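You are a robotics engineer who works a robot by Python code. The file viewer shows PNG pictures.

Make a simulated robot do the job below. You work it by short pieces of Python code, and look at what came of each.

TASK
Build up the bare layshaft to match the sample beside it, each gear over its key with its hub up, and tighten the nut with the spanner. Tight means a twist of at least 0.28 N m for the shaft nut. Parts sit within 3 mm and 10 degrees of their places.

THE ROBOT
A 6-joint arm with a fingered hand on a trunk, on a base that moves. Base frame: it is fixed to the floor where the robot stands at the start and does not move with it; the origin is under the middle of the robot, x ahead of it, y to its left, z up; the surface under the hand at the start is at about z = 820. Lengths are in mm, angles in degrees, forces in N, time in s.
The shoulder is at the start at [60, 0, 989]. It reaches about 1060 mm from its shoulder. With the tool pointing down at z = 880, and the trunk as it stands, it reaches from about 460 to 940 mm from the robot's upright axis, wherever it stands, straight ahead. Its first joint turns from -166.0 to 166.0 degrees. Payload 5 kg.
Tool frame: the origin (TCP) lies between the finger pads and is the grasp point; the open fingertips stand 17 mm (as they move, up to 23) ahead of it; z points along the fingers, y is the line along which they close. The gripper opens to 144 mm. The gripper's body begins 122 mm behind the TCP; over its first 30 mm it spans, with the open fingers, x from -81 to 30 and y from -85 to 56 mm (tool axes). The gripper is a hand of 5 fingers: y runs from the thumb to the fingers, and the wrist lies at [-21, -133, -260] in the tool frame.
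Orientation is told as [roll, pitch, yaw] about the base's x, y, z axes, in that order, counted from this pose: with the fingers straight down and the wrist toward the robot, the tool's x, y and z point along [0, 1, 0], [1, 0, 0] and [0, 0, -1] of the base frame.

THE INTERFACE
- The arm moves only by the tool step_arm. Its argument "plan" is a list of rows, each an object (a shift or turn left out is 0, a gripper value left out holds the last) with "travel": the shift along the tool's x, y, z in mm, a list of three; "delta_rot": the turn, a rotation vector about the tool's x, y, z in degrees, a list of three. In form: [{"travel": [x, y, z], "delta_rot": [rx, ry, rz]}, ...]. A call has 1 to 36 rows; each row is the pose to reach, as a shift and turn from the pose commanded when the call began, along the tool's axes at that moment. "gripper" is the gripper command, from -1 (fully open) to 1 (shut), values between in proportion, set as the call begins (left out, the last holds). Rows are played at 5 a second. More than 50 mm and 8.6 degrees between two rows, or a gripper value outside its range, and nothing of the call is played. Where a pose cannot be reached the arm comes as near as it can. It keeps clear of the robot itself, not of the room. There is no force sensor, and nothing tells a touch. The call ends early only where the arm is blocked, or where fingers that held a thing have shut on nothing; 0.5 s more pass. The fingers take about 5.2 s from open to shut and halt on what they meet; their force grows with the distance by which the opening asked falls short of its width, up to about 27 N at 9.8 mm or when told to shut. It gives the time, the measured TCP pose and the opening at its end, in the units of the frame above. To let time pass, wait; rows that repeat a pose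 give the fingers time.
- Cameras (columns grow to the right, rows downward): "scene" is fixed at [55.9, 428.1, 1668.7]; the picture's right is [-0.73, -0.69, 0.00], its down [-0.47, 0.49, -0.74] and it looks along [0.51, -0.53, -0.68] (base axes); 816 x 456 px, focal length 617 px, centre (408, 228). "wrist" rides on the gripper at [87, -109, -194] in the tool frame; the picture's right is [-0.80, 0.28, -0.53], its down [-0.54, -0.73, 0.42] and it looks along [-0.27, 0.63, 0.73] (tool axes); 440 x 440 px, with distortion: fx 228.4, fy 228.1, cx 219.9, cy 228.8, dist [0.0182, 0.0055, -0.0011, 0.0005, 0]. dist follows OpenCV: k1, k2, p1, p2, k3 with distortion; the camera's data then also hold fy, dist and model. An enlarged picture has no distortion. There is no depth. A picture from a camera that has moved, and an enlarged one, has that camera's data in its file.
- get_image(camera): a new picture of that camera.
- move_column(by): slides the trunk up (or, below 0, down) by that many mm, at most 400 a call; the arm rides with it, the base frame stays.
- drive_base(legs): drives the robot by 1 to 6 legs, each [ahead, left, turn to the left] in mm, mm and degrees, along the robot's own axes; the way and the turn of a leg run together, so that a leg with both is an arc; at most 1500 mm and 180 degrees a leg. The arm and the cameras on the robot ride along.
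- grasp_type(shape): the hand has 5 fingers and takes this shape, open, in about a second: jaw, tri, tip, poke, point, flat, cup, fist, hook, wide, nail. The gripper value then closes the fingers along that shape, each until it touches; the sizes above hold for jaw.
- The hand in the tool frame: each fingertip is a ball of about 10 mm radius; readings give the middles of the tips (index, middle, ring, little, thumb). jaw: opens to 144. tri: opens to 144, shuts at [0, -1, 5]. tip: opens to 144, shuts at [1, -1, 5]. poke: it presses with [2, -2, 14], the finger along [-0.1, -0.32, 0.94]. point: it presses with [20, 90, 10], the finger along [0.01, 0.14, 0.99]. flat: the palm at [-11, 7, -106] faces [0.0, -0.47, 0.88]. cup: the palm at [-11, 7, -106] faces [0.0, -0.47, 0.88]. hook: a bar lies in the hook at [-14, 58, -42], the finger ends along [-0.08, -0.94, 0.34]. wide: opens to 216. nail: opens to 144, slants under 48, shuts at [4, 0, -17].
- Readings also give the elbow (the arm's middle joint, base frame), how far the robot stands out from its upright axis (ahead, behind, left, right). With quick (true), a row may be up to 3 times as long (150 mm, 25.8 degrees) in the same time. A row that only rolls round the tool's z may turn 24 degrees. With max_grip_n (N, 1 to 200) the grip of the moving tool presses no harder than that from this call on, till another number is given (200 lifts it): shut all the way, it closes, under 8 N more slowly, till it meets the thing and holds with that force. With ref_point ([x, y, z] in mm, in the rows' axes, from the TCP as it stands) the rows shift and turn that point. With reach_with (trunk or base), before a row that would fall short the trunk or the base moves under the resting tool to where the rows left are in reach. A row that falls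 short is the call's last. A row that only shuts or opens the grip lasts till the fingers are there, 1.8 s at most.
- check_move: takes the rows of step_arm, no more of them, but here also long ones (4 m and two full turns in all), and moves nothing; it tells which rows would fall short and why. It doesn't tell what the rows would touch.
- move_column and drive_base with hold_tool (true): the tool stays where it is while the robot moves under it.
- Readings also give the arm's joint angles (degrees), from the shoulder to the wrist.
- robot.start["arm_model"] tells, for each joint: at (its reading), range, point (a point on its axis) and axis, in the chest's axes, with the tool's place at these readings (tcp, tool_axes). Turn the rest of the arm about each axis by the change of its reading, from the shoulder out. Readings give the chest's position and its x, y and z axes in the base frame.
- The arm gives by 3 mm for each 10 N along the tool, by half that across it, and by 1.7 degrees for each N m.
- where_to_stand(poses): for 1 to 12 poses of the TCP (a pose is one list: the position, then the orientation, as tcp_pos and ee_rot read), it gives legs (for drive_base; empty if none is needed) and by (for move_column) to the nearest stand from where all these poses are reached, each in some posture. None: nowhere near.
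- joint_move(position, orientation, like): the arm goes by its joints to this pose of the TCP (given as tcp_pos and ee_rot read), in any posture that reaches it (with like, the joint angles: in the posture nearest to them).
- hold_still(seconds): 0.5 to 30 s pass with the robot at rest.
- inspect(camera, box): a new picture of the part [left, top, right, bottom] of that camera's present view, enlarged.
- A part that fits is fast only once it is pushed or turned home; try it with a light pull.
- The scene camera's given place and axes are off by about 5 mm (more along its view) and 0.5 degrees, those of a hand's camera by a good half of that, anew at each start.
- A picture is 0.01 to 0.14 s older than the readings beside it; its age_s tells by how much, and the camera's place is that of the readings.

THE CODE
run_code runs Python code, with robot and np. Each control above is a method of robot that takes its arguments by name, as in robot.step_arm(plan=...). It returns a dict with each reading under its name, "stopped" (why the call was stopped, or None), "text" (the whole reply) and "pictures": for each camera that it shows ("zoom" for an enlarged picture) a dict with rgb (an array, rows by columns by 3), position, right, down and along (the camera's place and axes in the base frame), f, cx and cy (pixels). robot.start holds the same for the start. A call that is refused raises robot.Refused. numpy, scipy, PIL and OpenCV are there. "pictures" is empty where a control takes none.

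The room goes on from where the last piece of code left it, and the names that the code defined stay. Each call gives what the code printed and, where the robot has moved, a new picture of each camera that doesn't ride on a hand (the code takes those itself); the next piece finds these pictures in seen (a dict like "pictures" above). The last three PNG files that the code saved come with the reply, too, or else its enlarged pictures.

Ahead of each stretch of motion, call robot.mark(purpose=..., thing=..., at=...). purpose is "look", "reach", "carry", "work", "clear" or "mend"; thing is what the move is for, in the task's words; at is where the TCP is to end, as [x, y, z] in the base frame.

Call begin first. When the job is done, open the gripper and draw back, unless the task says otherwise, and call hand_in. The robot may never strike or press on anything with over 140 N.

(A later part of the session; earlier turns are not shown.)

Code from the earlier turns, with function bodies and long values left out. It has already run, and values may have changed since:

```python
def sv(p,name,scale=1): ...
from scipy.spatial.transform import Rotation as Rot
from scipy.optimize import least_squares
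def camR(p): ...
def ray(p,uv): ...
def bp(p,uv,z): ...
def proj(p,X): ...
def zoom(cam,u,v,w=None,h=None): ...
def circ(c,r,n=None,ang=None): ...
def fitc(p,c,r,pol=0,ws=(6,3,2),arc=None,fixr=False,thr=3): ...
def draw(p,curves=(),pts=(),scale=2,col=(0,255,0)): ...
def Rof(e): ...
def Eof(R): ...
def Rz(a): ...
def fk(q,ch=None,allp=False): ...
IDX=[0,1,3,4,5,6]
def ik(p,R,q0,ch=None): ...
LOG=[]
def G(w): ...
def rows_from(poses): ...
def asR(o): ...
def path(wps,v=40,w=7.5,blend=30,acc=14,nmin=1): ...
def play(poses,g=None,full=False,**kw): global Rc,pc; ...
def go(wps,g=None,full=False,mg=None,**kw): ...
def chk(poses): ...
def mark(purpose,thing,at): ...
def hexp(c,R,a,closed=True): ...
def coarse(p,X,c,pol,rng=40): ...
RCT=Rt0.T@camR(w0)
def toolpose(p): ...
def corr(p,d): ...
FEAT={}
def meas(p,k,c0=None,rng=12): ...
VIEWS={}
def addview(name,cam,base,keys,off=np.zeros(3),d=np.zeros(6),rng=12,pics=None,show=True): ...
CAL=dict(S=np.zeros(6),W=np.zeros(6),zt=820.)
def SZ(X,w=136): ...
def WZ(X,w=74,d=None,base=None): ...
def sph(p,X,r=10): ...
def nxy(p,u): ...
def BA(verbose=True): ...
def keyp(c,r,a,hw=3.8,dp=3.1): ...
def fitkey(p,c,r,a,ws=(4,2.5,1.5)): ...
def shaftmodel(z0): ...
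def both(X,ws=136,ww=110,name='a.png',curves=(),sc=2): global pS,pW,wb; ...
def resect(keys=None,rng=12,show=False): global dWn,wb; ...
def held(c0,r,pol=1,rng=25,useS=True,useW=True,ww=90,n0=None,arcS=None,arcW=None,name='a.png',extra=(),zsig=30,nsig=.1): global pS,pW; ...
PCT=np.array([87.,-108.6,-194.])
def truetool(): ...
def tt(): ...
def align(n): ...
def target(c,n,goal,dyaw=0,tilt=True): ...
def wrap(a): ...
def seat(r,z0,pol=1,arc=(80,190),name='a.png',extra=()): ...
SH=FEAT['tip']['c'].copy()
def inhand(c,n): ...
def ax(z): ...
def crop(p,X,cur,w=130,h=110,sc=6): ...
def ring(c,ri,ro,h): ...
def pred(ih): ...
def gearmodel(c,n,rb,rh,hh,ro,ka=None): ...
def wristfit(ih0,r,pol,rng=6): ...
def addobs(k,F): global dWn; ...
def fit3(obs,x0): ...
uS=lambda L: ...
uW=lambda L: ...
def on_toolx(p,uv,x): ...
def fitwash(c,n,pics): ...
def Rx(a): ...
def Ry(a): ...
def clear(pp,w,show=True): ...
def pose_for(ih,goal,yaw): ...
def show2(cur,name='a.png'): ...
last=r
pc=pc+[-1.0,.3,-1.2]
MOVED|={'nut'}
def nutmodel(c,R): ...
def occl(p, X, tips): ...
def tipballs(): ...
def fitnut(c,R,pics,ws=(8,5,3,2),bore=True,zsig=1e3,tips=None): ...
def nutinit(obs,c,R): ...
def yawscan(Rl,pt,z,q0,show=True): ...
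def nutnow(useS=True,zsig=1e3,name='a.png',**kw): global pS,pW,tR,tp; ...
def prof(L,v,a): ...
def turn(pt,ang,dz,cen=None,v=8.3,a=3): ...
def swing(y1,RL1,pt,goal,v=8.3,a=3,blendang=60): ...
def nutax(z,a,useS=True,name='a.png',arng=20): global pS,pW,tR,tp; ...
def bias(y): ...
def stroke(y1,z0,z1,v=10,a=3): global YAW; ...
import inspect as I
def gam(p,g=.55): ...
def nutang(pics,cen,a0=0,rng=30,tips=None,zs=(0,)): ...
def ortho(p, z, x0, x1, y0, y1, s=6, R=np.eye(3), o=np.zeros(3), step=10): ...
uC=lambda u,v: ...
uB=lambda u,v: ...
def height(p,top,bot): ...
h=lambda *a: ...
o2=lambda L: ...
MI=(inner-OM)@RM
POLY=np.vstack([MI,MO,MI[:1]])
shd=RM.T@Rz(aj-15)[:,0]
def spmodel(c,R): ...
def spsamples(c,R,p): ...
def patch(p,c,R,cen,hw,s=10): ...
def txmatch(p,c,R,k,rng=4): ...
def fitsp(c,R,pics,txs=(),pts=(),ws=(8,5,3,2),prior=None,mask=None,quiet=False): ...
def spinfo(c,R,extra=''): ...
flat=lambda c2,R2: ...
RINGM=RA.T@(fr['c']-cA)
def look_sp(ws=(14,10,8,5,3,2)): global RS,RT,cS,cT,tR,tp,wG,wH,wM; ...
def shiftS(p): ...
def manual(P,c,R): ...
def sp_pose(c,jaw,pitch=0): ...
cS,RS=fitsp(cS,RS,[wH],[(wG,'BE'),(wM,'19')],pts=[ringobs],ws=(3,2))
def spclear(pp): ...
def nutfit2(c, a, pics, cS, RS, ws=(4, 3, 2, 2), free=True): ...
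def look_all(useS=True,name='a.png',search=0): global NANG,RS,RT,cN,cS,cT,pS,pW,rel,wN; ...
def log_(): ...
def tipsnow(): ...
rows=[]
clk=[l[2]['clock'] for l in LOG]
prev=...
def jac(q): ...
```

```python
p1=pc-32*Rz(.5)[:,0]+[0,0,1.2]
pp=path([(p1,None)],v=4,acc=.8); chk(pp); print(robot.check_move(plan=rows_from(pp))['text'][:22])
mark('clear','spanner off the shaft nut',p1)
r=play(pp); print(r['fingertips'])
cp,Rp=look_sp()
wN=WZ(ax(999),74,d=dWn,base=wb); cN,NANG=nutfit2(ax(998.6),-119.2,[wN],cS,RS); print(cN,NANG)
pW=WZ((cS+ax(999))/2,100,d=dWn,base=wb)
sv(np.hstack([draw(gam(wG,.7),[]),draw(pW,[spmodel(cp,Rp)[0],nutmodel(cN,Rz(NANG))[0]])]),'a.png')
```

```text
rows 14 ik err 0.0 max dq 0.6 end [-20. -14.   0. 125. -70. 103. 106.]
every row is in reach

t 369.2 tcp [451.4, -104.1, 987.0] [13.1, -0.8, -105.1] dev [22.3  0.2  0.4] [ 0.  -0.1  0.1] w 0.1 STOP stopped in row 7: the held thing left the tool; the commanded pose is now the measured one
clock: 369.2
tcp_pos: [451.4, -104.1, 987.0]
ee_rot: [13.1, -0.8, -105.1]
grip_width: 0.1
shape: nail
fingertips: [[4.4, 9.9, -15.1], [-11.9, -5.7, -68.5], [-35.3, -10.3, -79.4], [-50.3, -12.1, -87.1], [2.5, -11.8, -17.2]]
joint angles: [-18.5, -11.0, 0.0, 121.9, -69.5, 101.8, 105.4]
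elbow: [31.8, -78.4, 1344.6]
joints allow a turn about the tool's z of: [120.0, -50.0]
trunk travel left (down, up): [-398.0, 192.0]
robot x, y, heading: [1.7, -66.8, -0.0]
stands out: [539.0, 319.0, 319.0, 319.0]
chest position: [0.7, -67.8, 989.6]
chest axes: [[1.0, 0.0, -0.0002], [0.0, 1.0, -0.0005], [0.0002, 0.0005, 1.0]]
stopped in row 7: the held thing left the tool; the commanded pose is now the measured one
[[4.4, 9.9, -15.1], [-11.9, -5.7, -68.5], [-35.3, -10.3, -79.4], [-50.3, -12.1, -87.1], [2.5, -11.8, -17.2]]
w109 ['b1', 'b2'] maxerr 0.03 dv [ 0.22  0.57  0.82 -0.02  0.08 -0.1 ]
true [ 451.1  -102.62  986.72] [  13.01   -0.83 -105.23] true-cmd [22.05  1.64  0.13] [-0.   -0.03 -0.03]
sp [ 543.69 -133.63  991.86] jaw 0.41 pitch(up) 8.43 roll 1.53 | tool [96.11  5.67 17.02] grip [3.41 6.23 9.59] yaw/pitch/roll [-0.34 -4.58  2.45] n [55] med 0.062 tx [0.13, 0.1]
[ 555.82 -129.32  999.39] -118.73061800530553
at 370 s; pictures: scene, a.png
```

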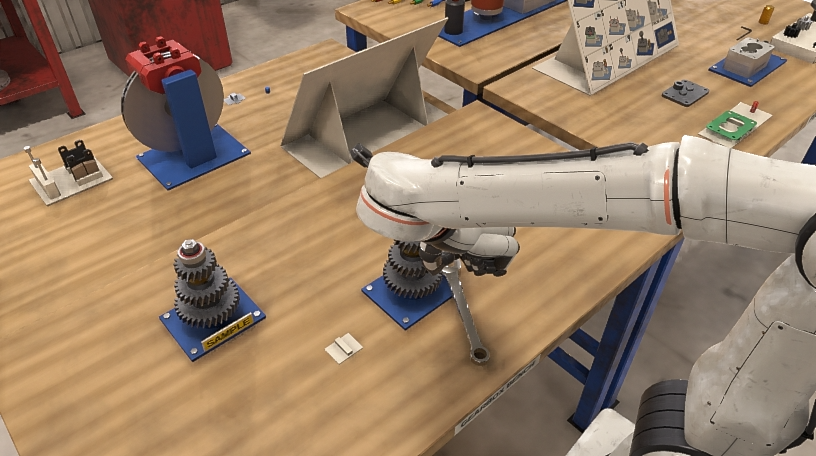

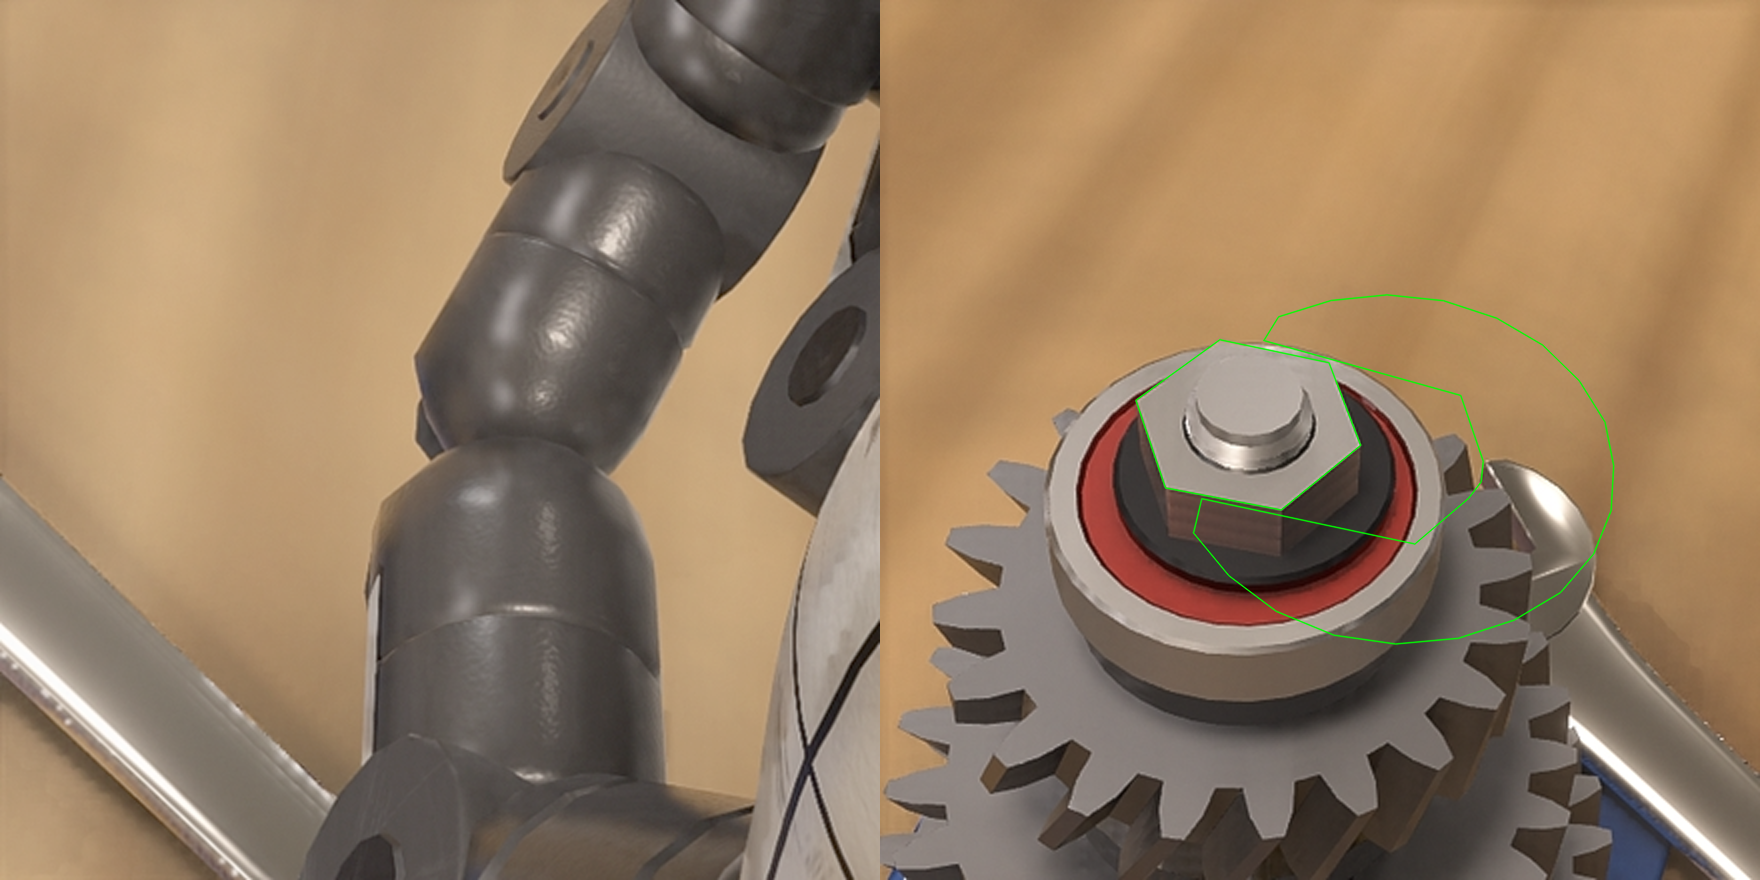

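```python
pc=np.array(last['tcp_pos'],float)-[.3,-.7,.3]; Rc=Rof(last['ee_rot'])
resect(rng=25); tp,tR=tt()
pS=corr(zoom('scene',465,312,215),CAL['S'])
sv(np.hstack([draw(pS,[])[16:896,316:1316],draw(corr(wb,dWn),[])]),'a.png')
pS1=corr(zoom('scene',452,275,100),CAL['S']); pS2=corr(zoom('scene',479,350,100),CAL['S'])
sv(np.hstack([draw(pS1,[])[:,366:1266],draw(pS2,[])[:,366:1266]]),'b.png')
```

```text
w110 ['b1', 'b2'] maxerr 0.02 dv [ 0.23  0.58  0.65 -0.02  0.07 -0.1 ]
true [ 451.28 -102.62  986.79] [  12.96   -0.83 -105.27] true-cmd [0.18 0.78 0.09] [ 0.01  0.14 -0.17]
at 370 s; pictures: a.png, b.png
```

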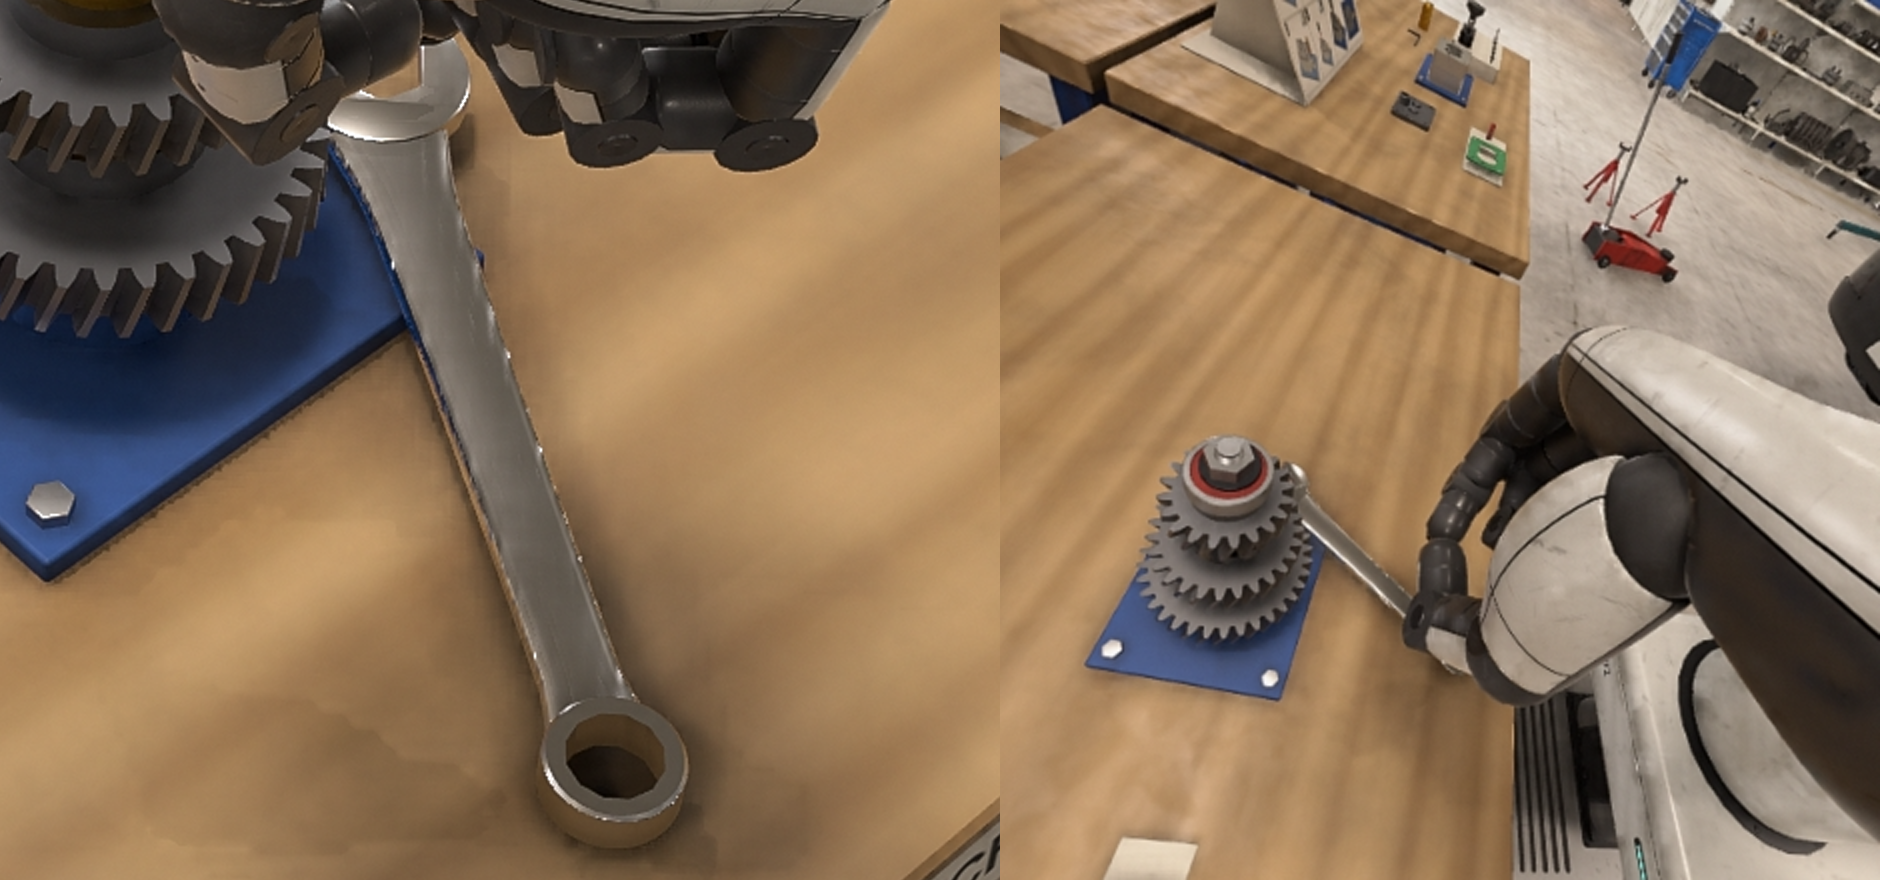

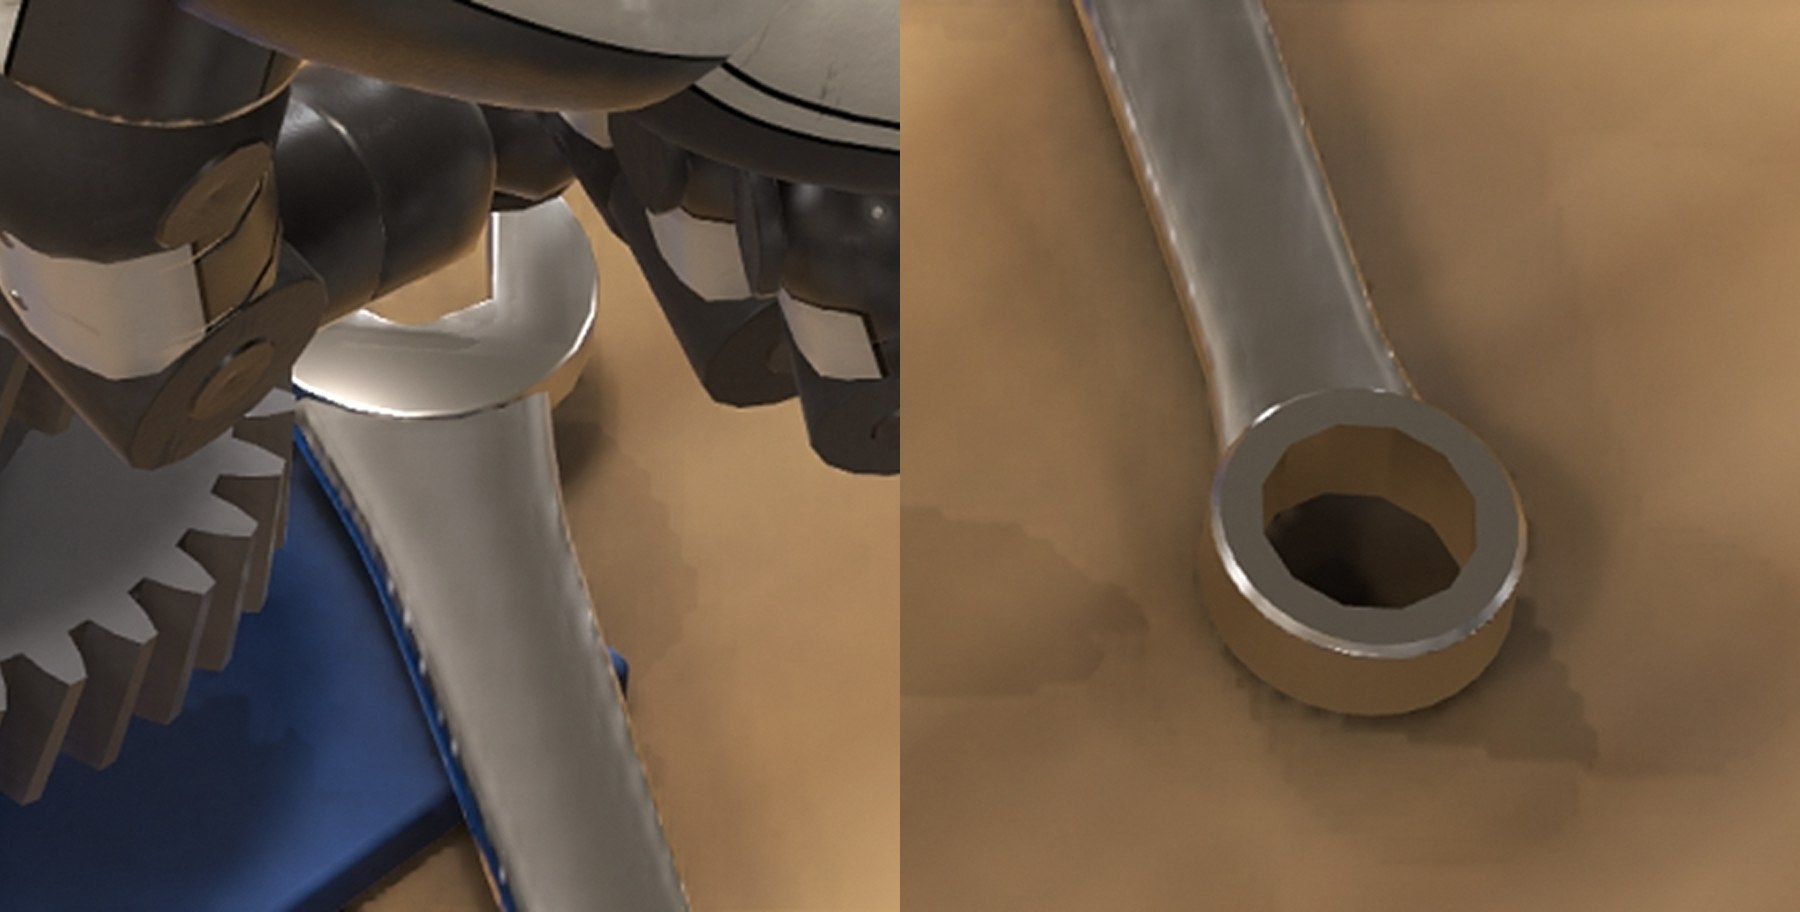

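```python
fr=fitc(pS2,bp(pS2,h(1369-900+366,516),832.3),10.7); RINGW=fr['c']; print('ring',RINGW,fr['r'])
# head: mirrored model, top face up
Mi=np.diag([1,-1,1.]); 
def posef(x): return x[:3],Rz(x[3])@Rot.from_rotvec(-np.radians(x[4])*np.cross([0,0,1],Mi@shd)).as_matrix()
wHd=WZ(np.array([545,-212,842.]),74,d=dWn,base=wb)
b3=FEAT['b3']['c']
def f(x):
    c,R=posef(x); r=[(c+R@Mi@RINGM-RINGW)*2]
    r+=[(proj(pS1,c+R@Mi@MI[1])-h(493+366,299))*.2,(proj(pS1,c+R@Mi@MI[3])-h(420+366,323))*.1,(proj(pW,c+R@Mi@MI[0])-h(1488-880,464))*.3]
    r+=[[(R.T@(b3-c))[2]+7.0]]
    return np.concatenate(r)
s_=least_squares(f,[548,-213,842,-47,3.5]); print(s_.x,s_.fun); cD,RD=posef(s_.x); dD=RD@Mi@shd; print('shank dir',np.degrees(np.arctan2(dD[1],dD[0])),'bolt at',(b3-cD)@dD,np.cross(dD,b3-cD)[2])
def spm(c,R): return [c+(X@Mi)@R.T for X in (POLY,circ(RINGM,10.9))]
sv(np.hstack([draw(pS,spm(cD,RD))[16:896,316:1316],draw(wHd,spm(cD,RD))]),'a.png')
# thumb joint in the tool frame
oa=tR.T@(wG['position']-tp); da=tR.T@ray(wG,h(378,858))[0]; ob=tR.T@(pS1['position']-tp); db=tR.T@ray(pS1,h(242+366,370))[0]
for z in (-24,-28,-32,-36): print(z,oa+da*(z-oa[2])/da[2],ob+db*(z-ob[2])/db[2])
aD=np.degrees(np.arctan2(dD[1],dD[0])); Ro=np.c_[np.cross([0,0,1],dD)/np.linalg.norm(dD[:2]),-dD,RD[:,2]]
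sv(ortho(pS,0,-50,60,-30,225,7,R=Ro,o=cD),'b.png')
```

```text
ring [376.21 -98.09 832.3 ] 10.854084123564874
[ 540.19 -213.94  841.29  -49.9     3.15] [-0.16  0.12  0.03  0.15 -0.1  -0.39  0.02 -0.21 -0.41  0.26]
shank dir -34.90073590761344 bolt at -49.37956992707388 2.4345200122913333
-24 [  9.31 -36.57 -24.  ] [-12.4  -35.33 -24.  ]
-28 [ 11.17 -38.25 -28.  ] [-14.21 -37.24 -28.  ]
-32 [ 13.02 -39.92 -32.  ] [-16.03 -39.14 -32.  ]
-36 [ 14.87 -41.59 -36.  ] [-17.85 -41.05 -36.  ]
at 370 s; pictures: a.png, b.png
```

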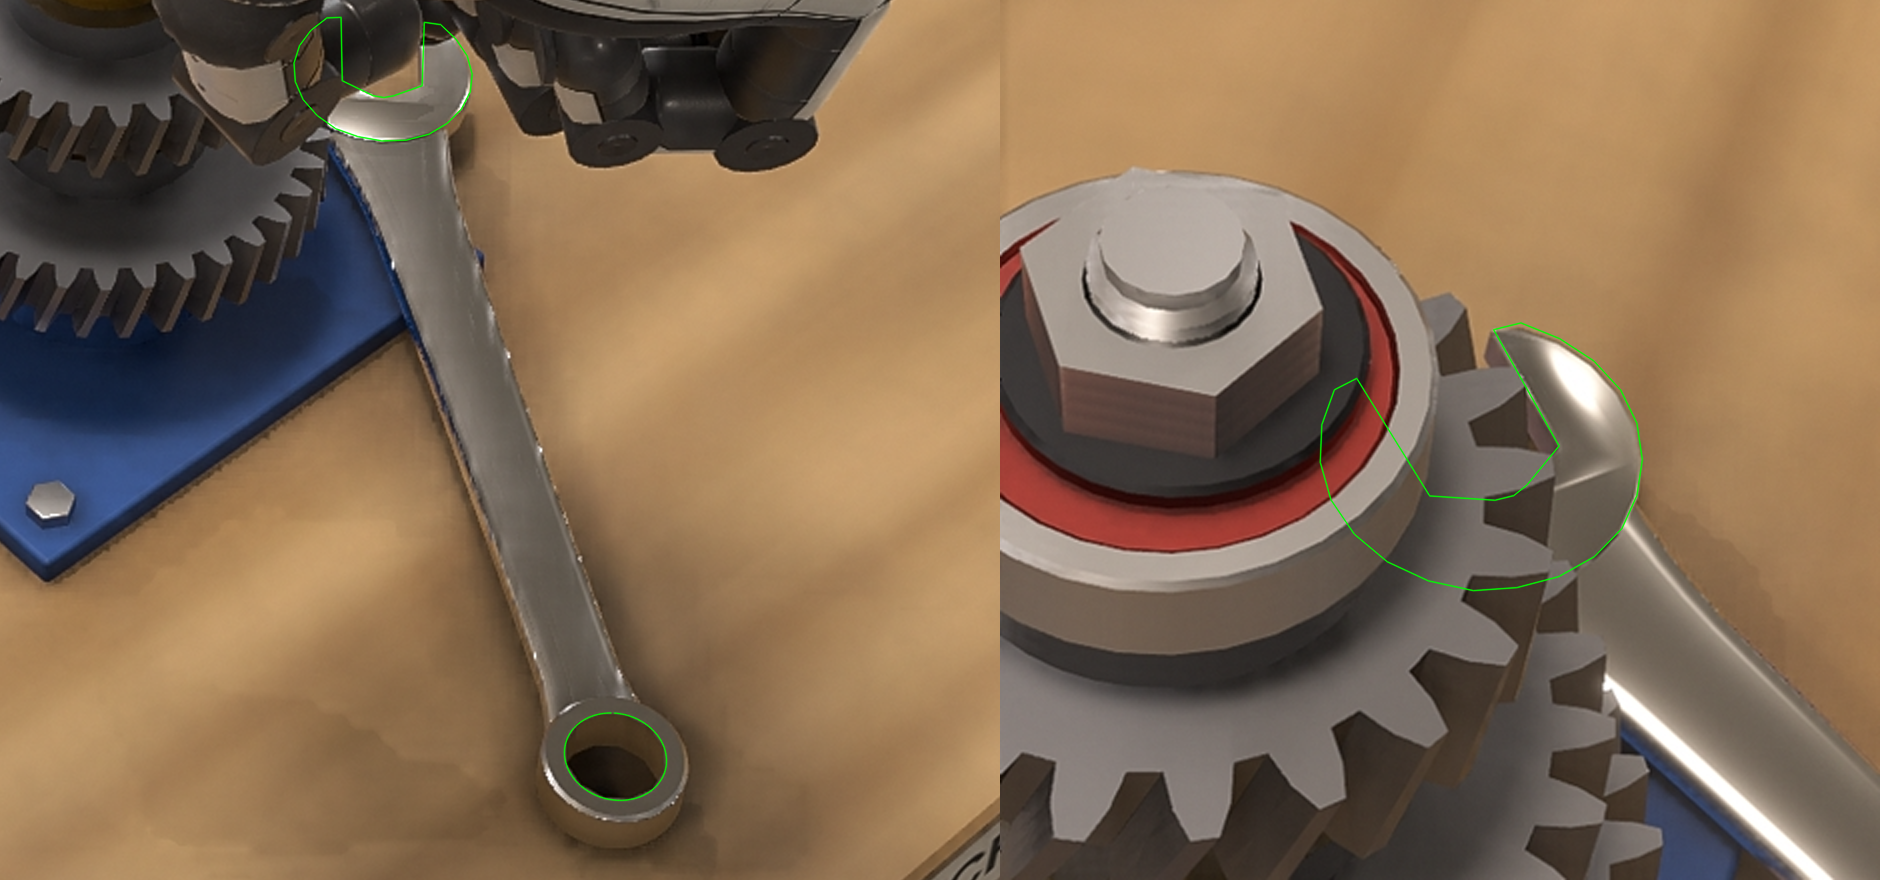

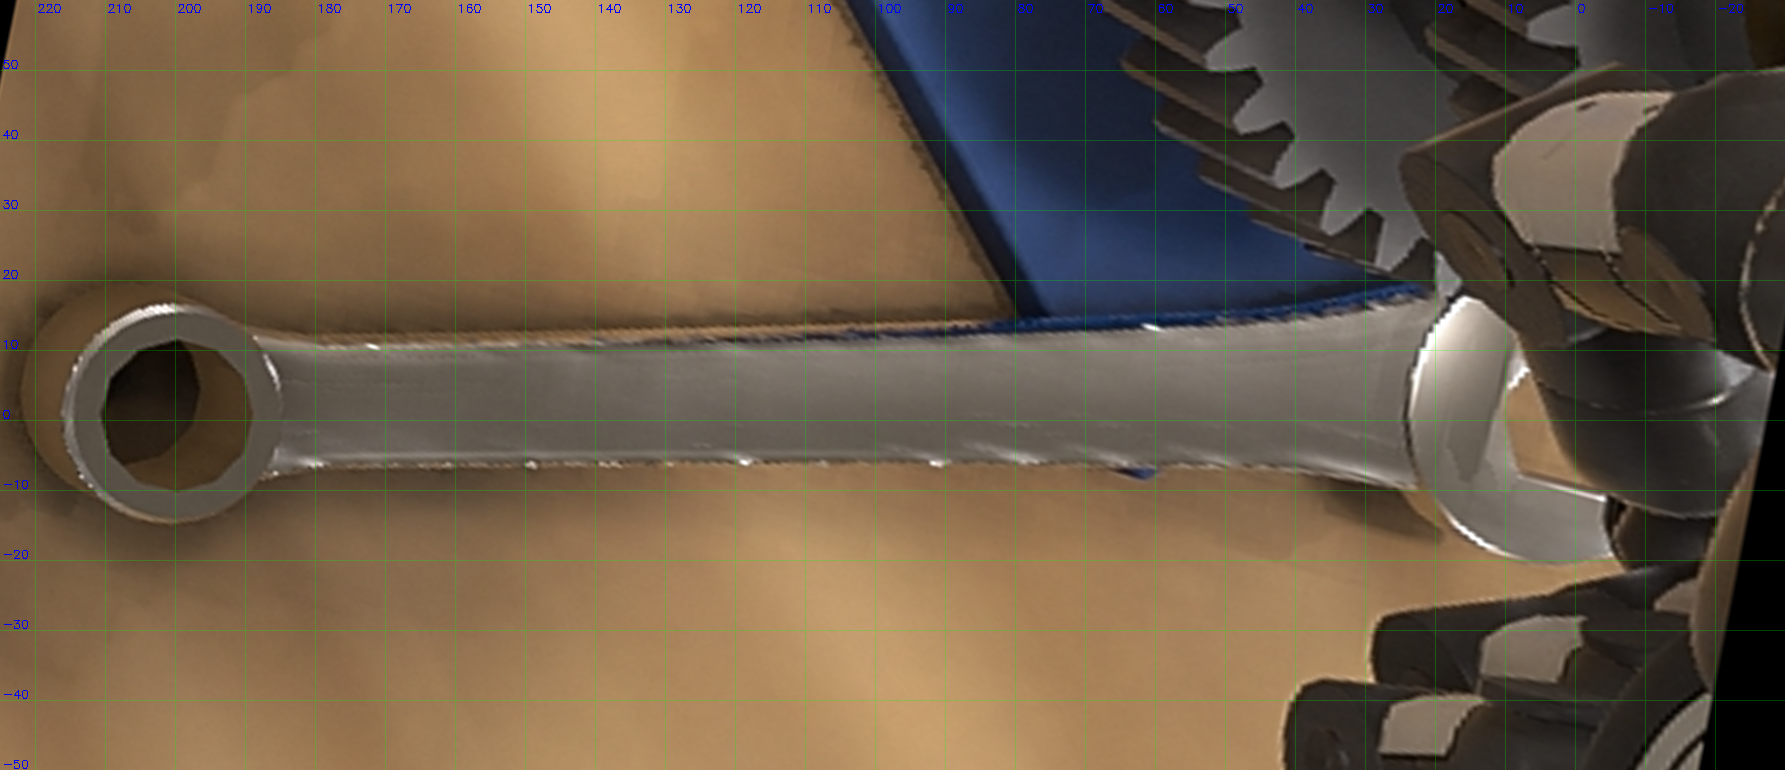

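```python
MOVED|={'b3'}
nD=np.cross([0,0,1],dD); nD/=np.linalg.norm(nD)
gW=cD-96*dD+2.4*nD; gT=np.array([3.6,0,-13.])
Rg=asR(aD-90)@Ry(13+3.15)@Rx(.5); pg=gW-Rg@gT; print(gW,pg,Eof(Rg))
HN=np.array([[3,-27,-18,11.5],[1,-40,-23,12],[-1.5,-53,-29,15],[-4,-55,-50,15],[-5,-55,-70,17],[3,26,-16,10],[8,45,-26,11],[12,60,-45,12],[87,-109,-194,25],[0,-60,-110,30],[-21,-91,-204,45],[-21,-133,-260,45],[0,-65,-165,30]],float)
def clearn(pp):
    out=[]
    for p,R in pp:
        X=p+HN[:,:3]@R.T; d=np.linalg.norm(X[:,:2]-SH[:2],axis=1)
        out.append(min((np.hypot(np.clip(d-r_,0,None),np.clip(X[:,2]-z1,0,None)+np.clip(z0-X[:,2],0,None))-HN[:,3]).min() for r_,z0,z1 in [(11,800,1004),(20,800,986),(32,800,964),(42,800,918),(53,860,876)]))
    print('clear',np.round(out))
B1=np.array([1.3,.8,.7])
wps=[(pg-70*Rg[:,2]-B1,Rg),(pg-19*Rg[:,2]-B1,Rg)]
pp=path(wps,v=20,acc=4,blend=25); chk(pp); clearn(pp+[(pg-8*Rg[:,2],Rg),(pg,Rg)]); print(robot.check_move(plan=rows_from(pp+[(pg,Rg)]))['text'][:60])
```

```text
[ 462.95 -157.12  836.02] [ 463.14 -157.12  822.53] [  16.15    0.48 -124.76]
rows 13 ik err 0.0 max dq 4.6 end [-11.   6.   0. 127. -62.  84. 137.]
clear [77. 73. 68. 63. 59. 51. 43. 36. 26. 17. 13. 12. 11.  8.  7.]
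every row is in reach
fingertips at the last pose, as now be
at 370 s; pictures: scene
```

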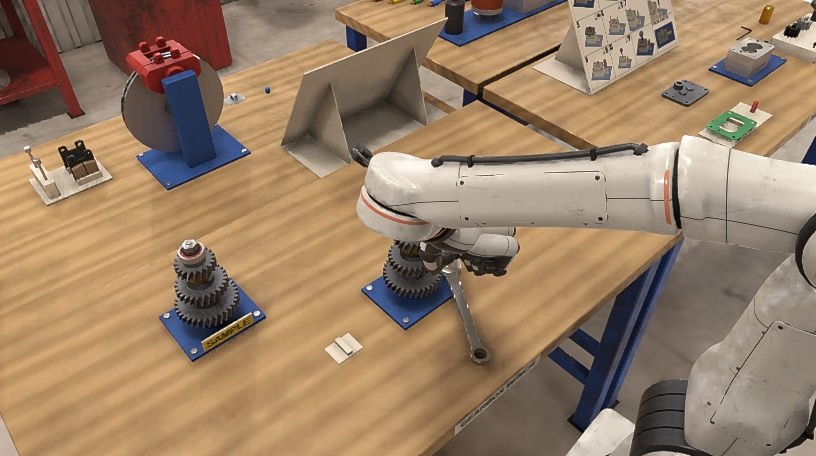

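```python
mark('mend','spanner',pg)
r=play(pp,g=G(30),max_grip_n=200); print(r['fingertips'])
resect(rng=25); tp,tR=tt()
pS=SZ(gW+[15,10,10],136); pW=WZ(gW+[15,5,5],130,d=dWn,base=wb)
edge=[cD+np.array([[-40],[-180]])*dD+(2.4+s*np.array([[10.3],[8.2]]))*nD for s in (-1,1)]
show2(edge+spm(cD,RD)); print('grip pt in tool',tR.T@(gW-tp))
wG=WZ(gW+10*dD,74,d=dWn,base=wb); sv(ortho(wG,0,-25,30,50,125,14,R=Ro,o=cD,step=5),'b.png')
```

```text
t 372.6 tcp [456.9, -156.1, 840.6] [16.2, 0.2, -125.0] dev [-0.5 -1.1  0.5] [-0.3  0.1 -0.2] w 31.6 
[[3.1, 26.3, -16.3], [-11.9, -5.7, -68.5], [-34.9, -10.1, -77.8], [-51.9, -11.6, -87.6], [2.7, -26.8, -18.5]]
w111 ['b2'] maxerr 0.01 dv [ 1.39  0.11  0.03 -0.01  0.06 -0.04]
true [ 457.3  -155.35  840.26] [  16.28    0.34 -124.92] true-cmd [-0.12 -0.31  0.18] [-0.19 -0.03 -0.16]
grip pt in tool [ 4.23 -1.75  5.67]
at 373 s; pictures: scene, a.png, b.png
```

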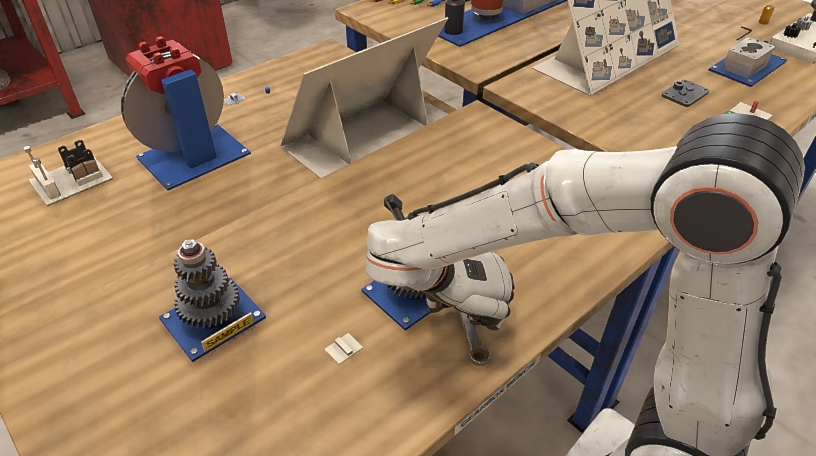

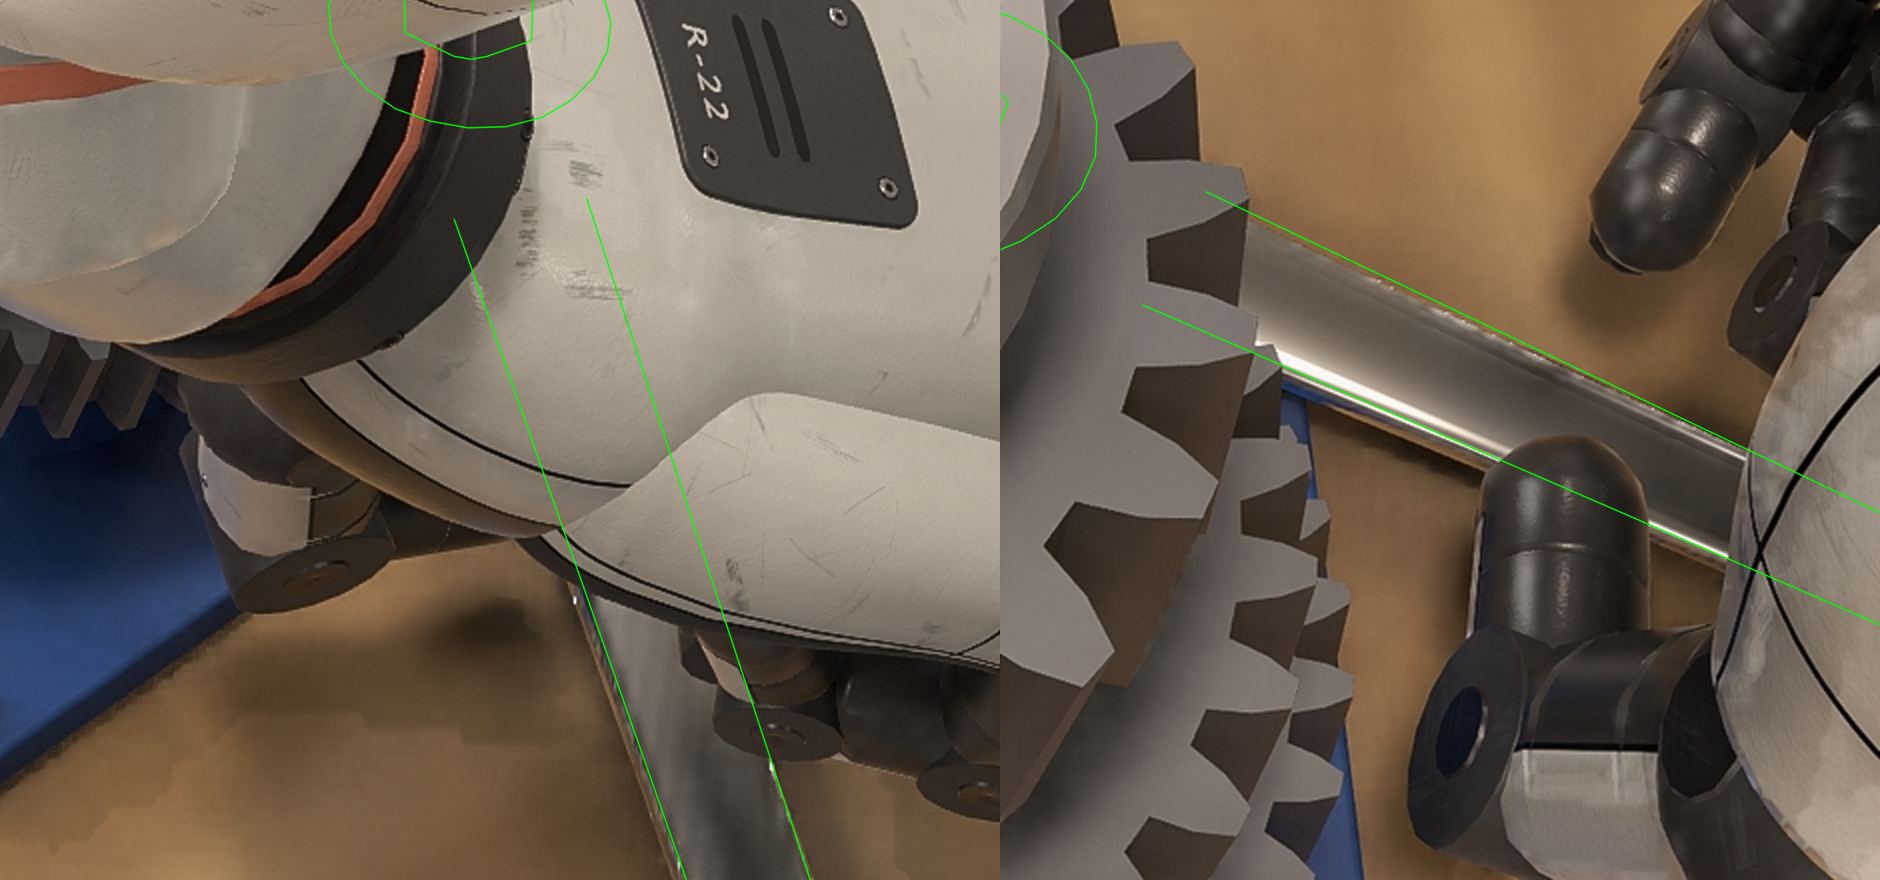

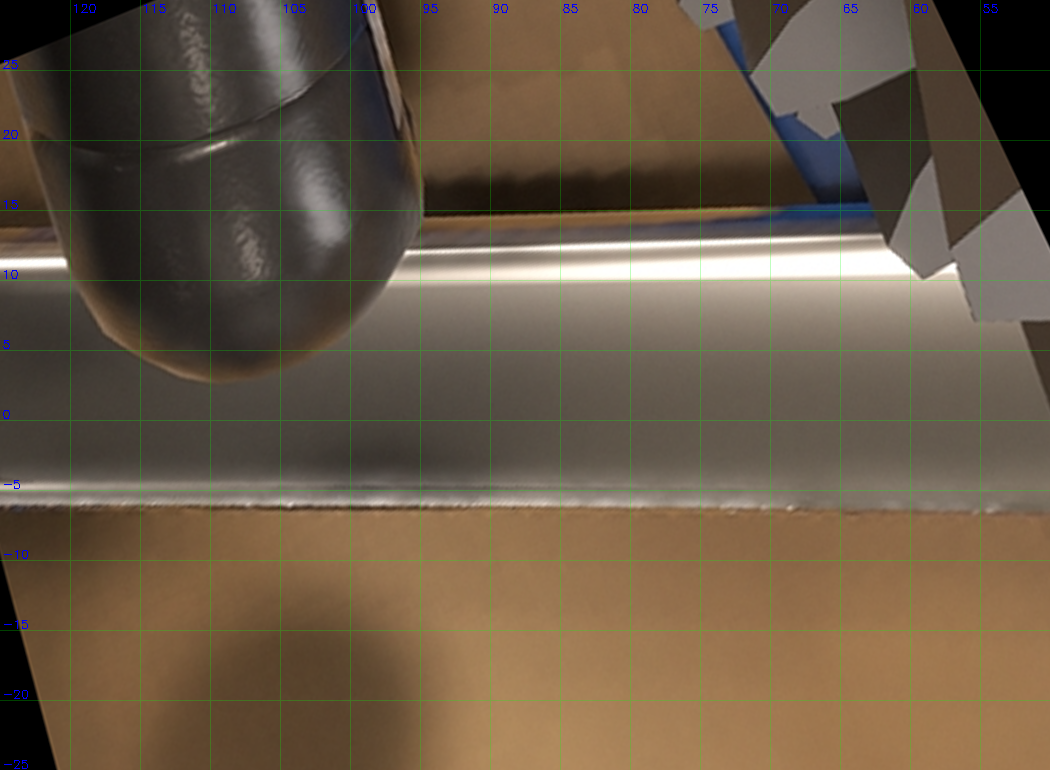

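```python
p1=pc+Rc@np.array([.4,-1.9,18.8]); print('camera',p1+Rc@PCT-SH)
mark('mend','spanner',p1)
r=go([(pc+Rc@np.array([.3,-1.9,9]),None),(p1,None)],v=5,acc=1.5,blend=3)
resect(rng=25); tp,tR=tt(); print('grip pt in tool',tR.T@(gW-tp))
r=play([(pc,Rc)]*7,g=1,max_grip_n=16); print(r['fingertips'])
resect(rng=25); tp,tR=tt()
pS=SZ(gW-50*dD,136); pW=WZ(gW+[15,5,5],130,d=dWn,base=wb); show2(edge+spm(cD,RD))
cT,RT=tR.T@(cD-tp),tR.T@RD; eT=[(e-tp)@tR for e in edge]
```

```text
camera [-7.19 43.76 29.65]
t 374.4 tcp [462.1, -157.0, 820.7] [16.1, 0.3, -124.8] dev [-1.1 -0.5 -1.4] [-0.1  0.1 -0. ] w 31.6 
b0 fail
w112 ['b2'] maxerr 0.01 dv [ 1.29  0.19 -0.07 -0.02  0.05 -0.04]
true [ 462.17 -156.05  820.97] [  16.15    0.16 -124.91] true-cmd [-1.02  0.5  -1.18] [-0.26  0.18 -0.15]
grip pt in tool [  5.39   0.4  -14.1 ]
t 376.8 tcp [461.8, -156.9, 823.5] [16.3, 0.3, -124.9] dev [-1.4 -0.4  1.4] [-0.2 -0.  -0.1] w 12.1 
[[4.4, 15.2, -14.9], [-13.1, -4.7, -72.8], [-35.4, -9.5, -84.3], [-52.0, -10.7, -93.5], [3.5, -19.8, -17.5]]
w113 ['b2'] maxerr 0.01 dv [ 2.62  1.27 -0.5  -0.08  0.05 -0.05]
true [ 462.25 -156.55  822.61] [  16.24    0.29 -124.93] true-cmd [-0.95  0.    0.46] [-0.21  0.04 -0.17]
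at 377 s; pictures: scene, a.png
```

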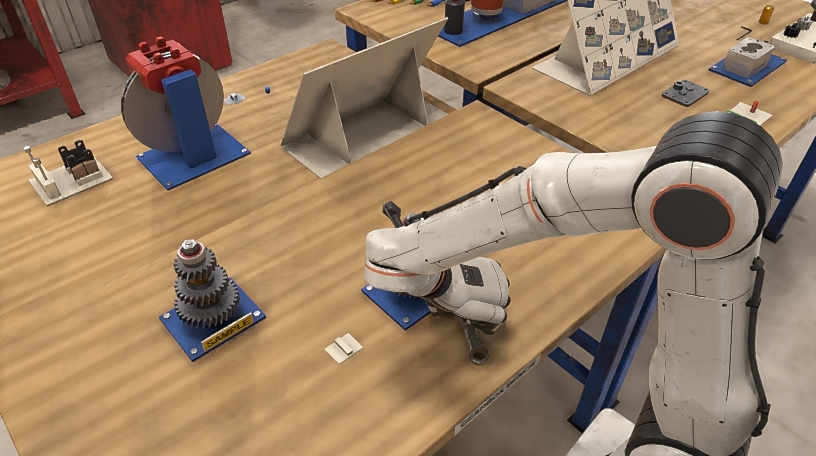

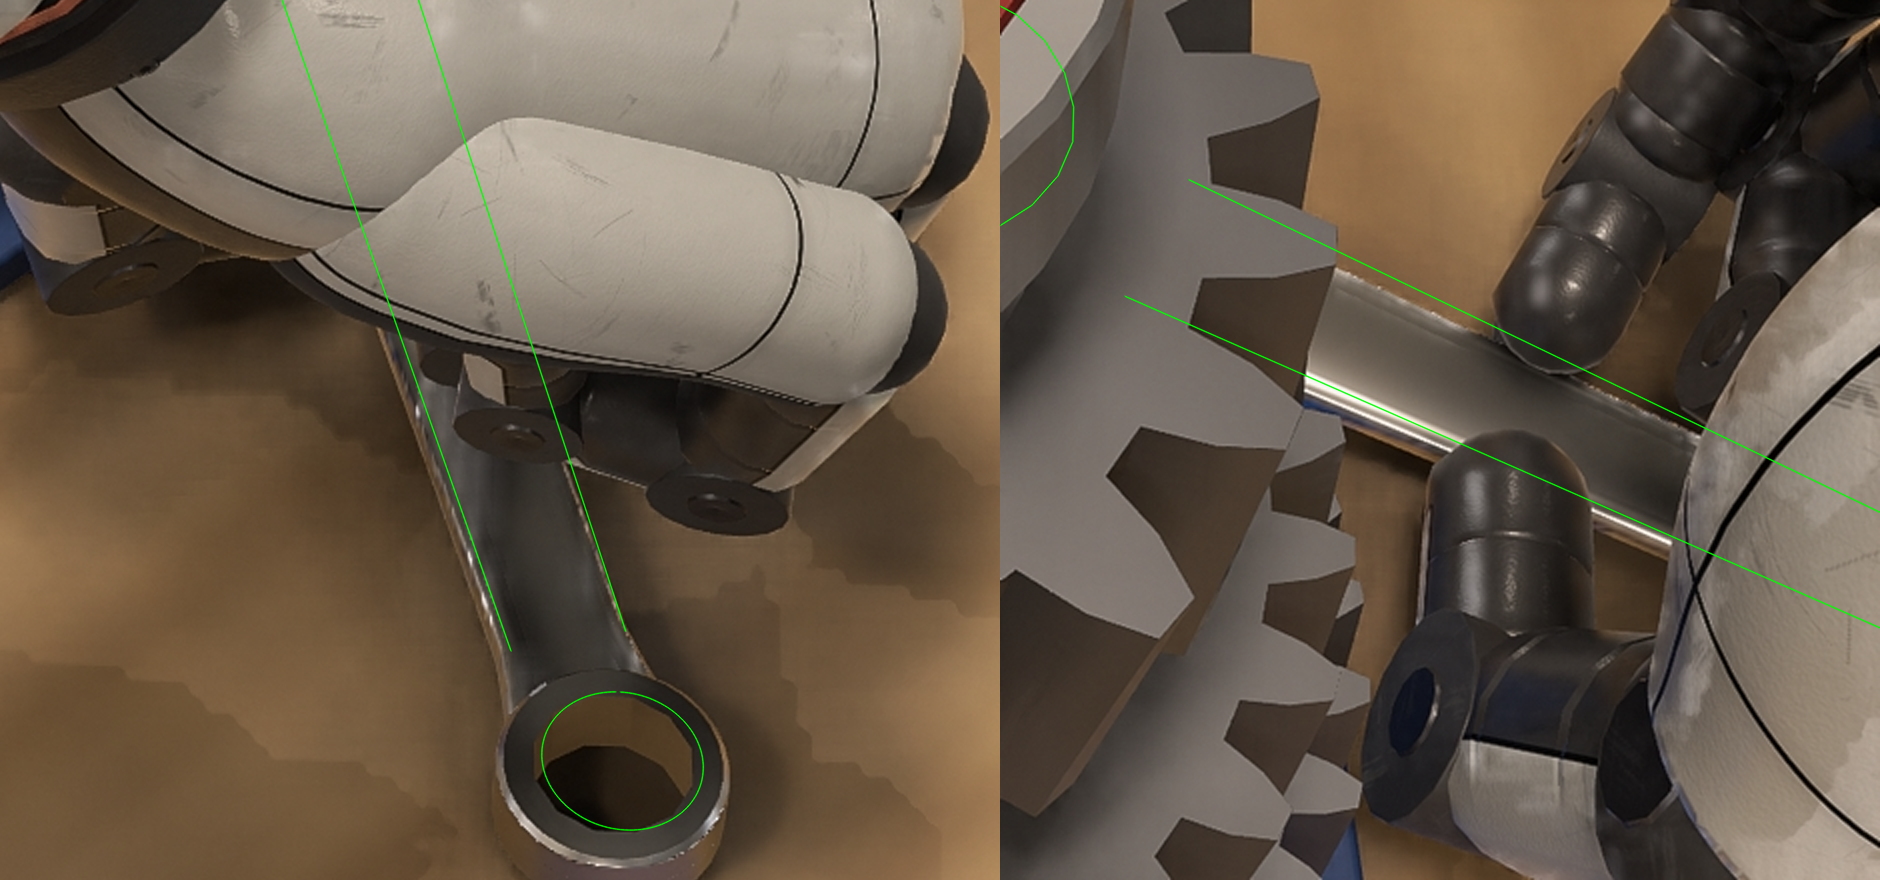

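```python
mark('mend','spanner',[503,-367,816])
r=go([(pc+[-4,0,15],None)],v=3,acc=.8); print(r['fingertips'])
resect(rng=25); tp,tR=tt()
cp,Rp=tp+tR@cT,tR@RT
pS=SZ(cp-165*Rp@Mi@shd,136); pW=WZ(cp-60*Rp@Mi@shd,170,d=dWn,base=wb); show2([tp+e@tR.T for e in eT]+spm(cp,Rp))
```

```text
t 378.9 tcp [460.2, -157.0, 837.2] [16.3, 0.2, -124.9] dev [ 1.  -0.5  0.1] [-0.3  0.  -0.1] w 8.8 
[[5.5, 13.3, -16.2], [-11.5, -3.5, -82.6], [-36.1, -6.4, -93.2], [-52.9, -8.3, -99.9], [1.7, -19.6, -17.6]]
b0 fail
w114 ['b2'] maxerr 0.01 dv [ 1.3   0.18 -0.04 -0.02  0.05 -0.04]
true [ 459.87 -156.61  837.99] [  16.23    0.28 -124.89] true-cmd [ 0.68 -0.06  0.84] [-0.21  0.05 -0.13]
at 379 s; pictures: scene, a.png
```

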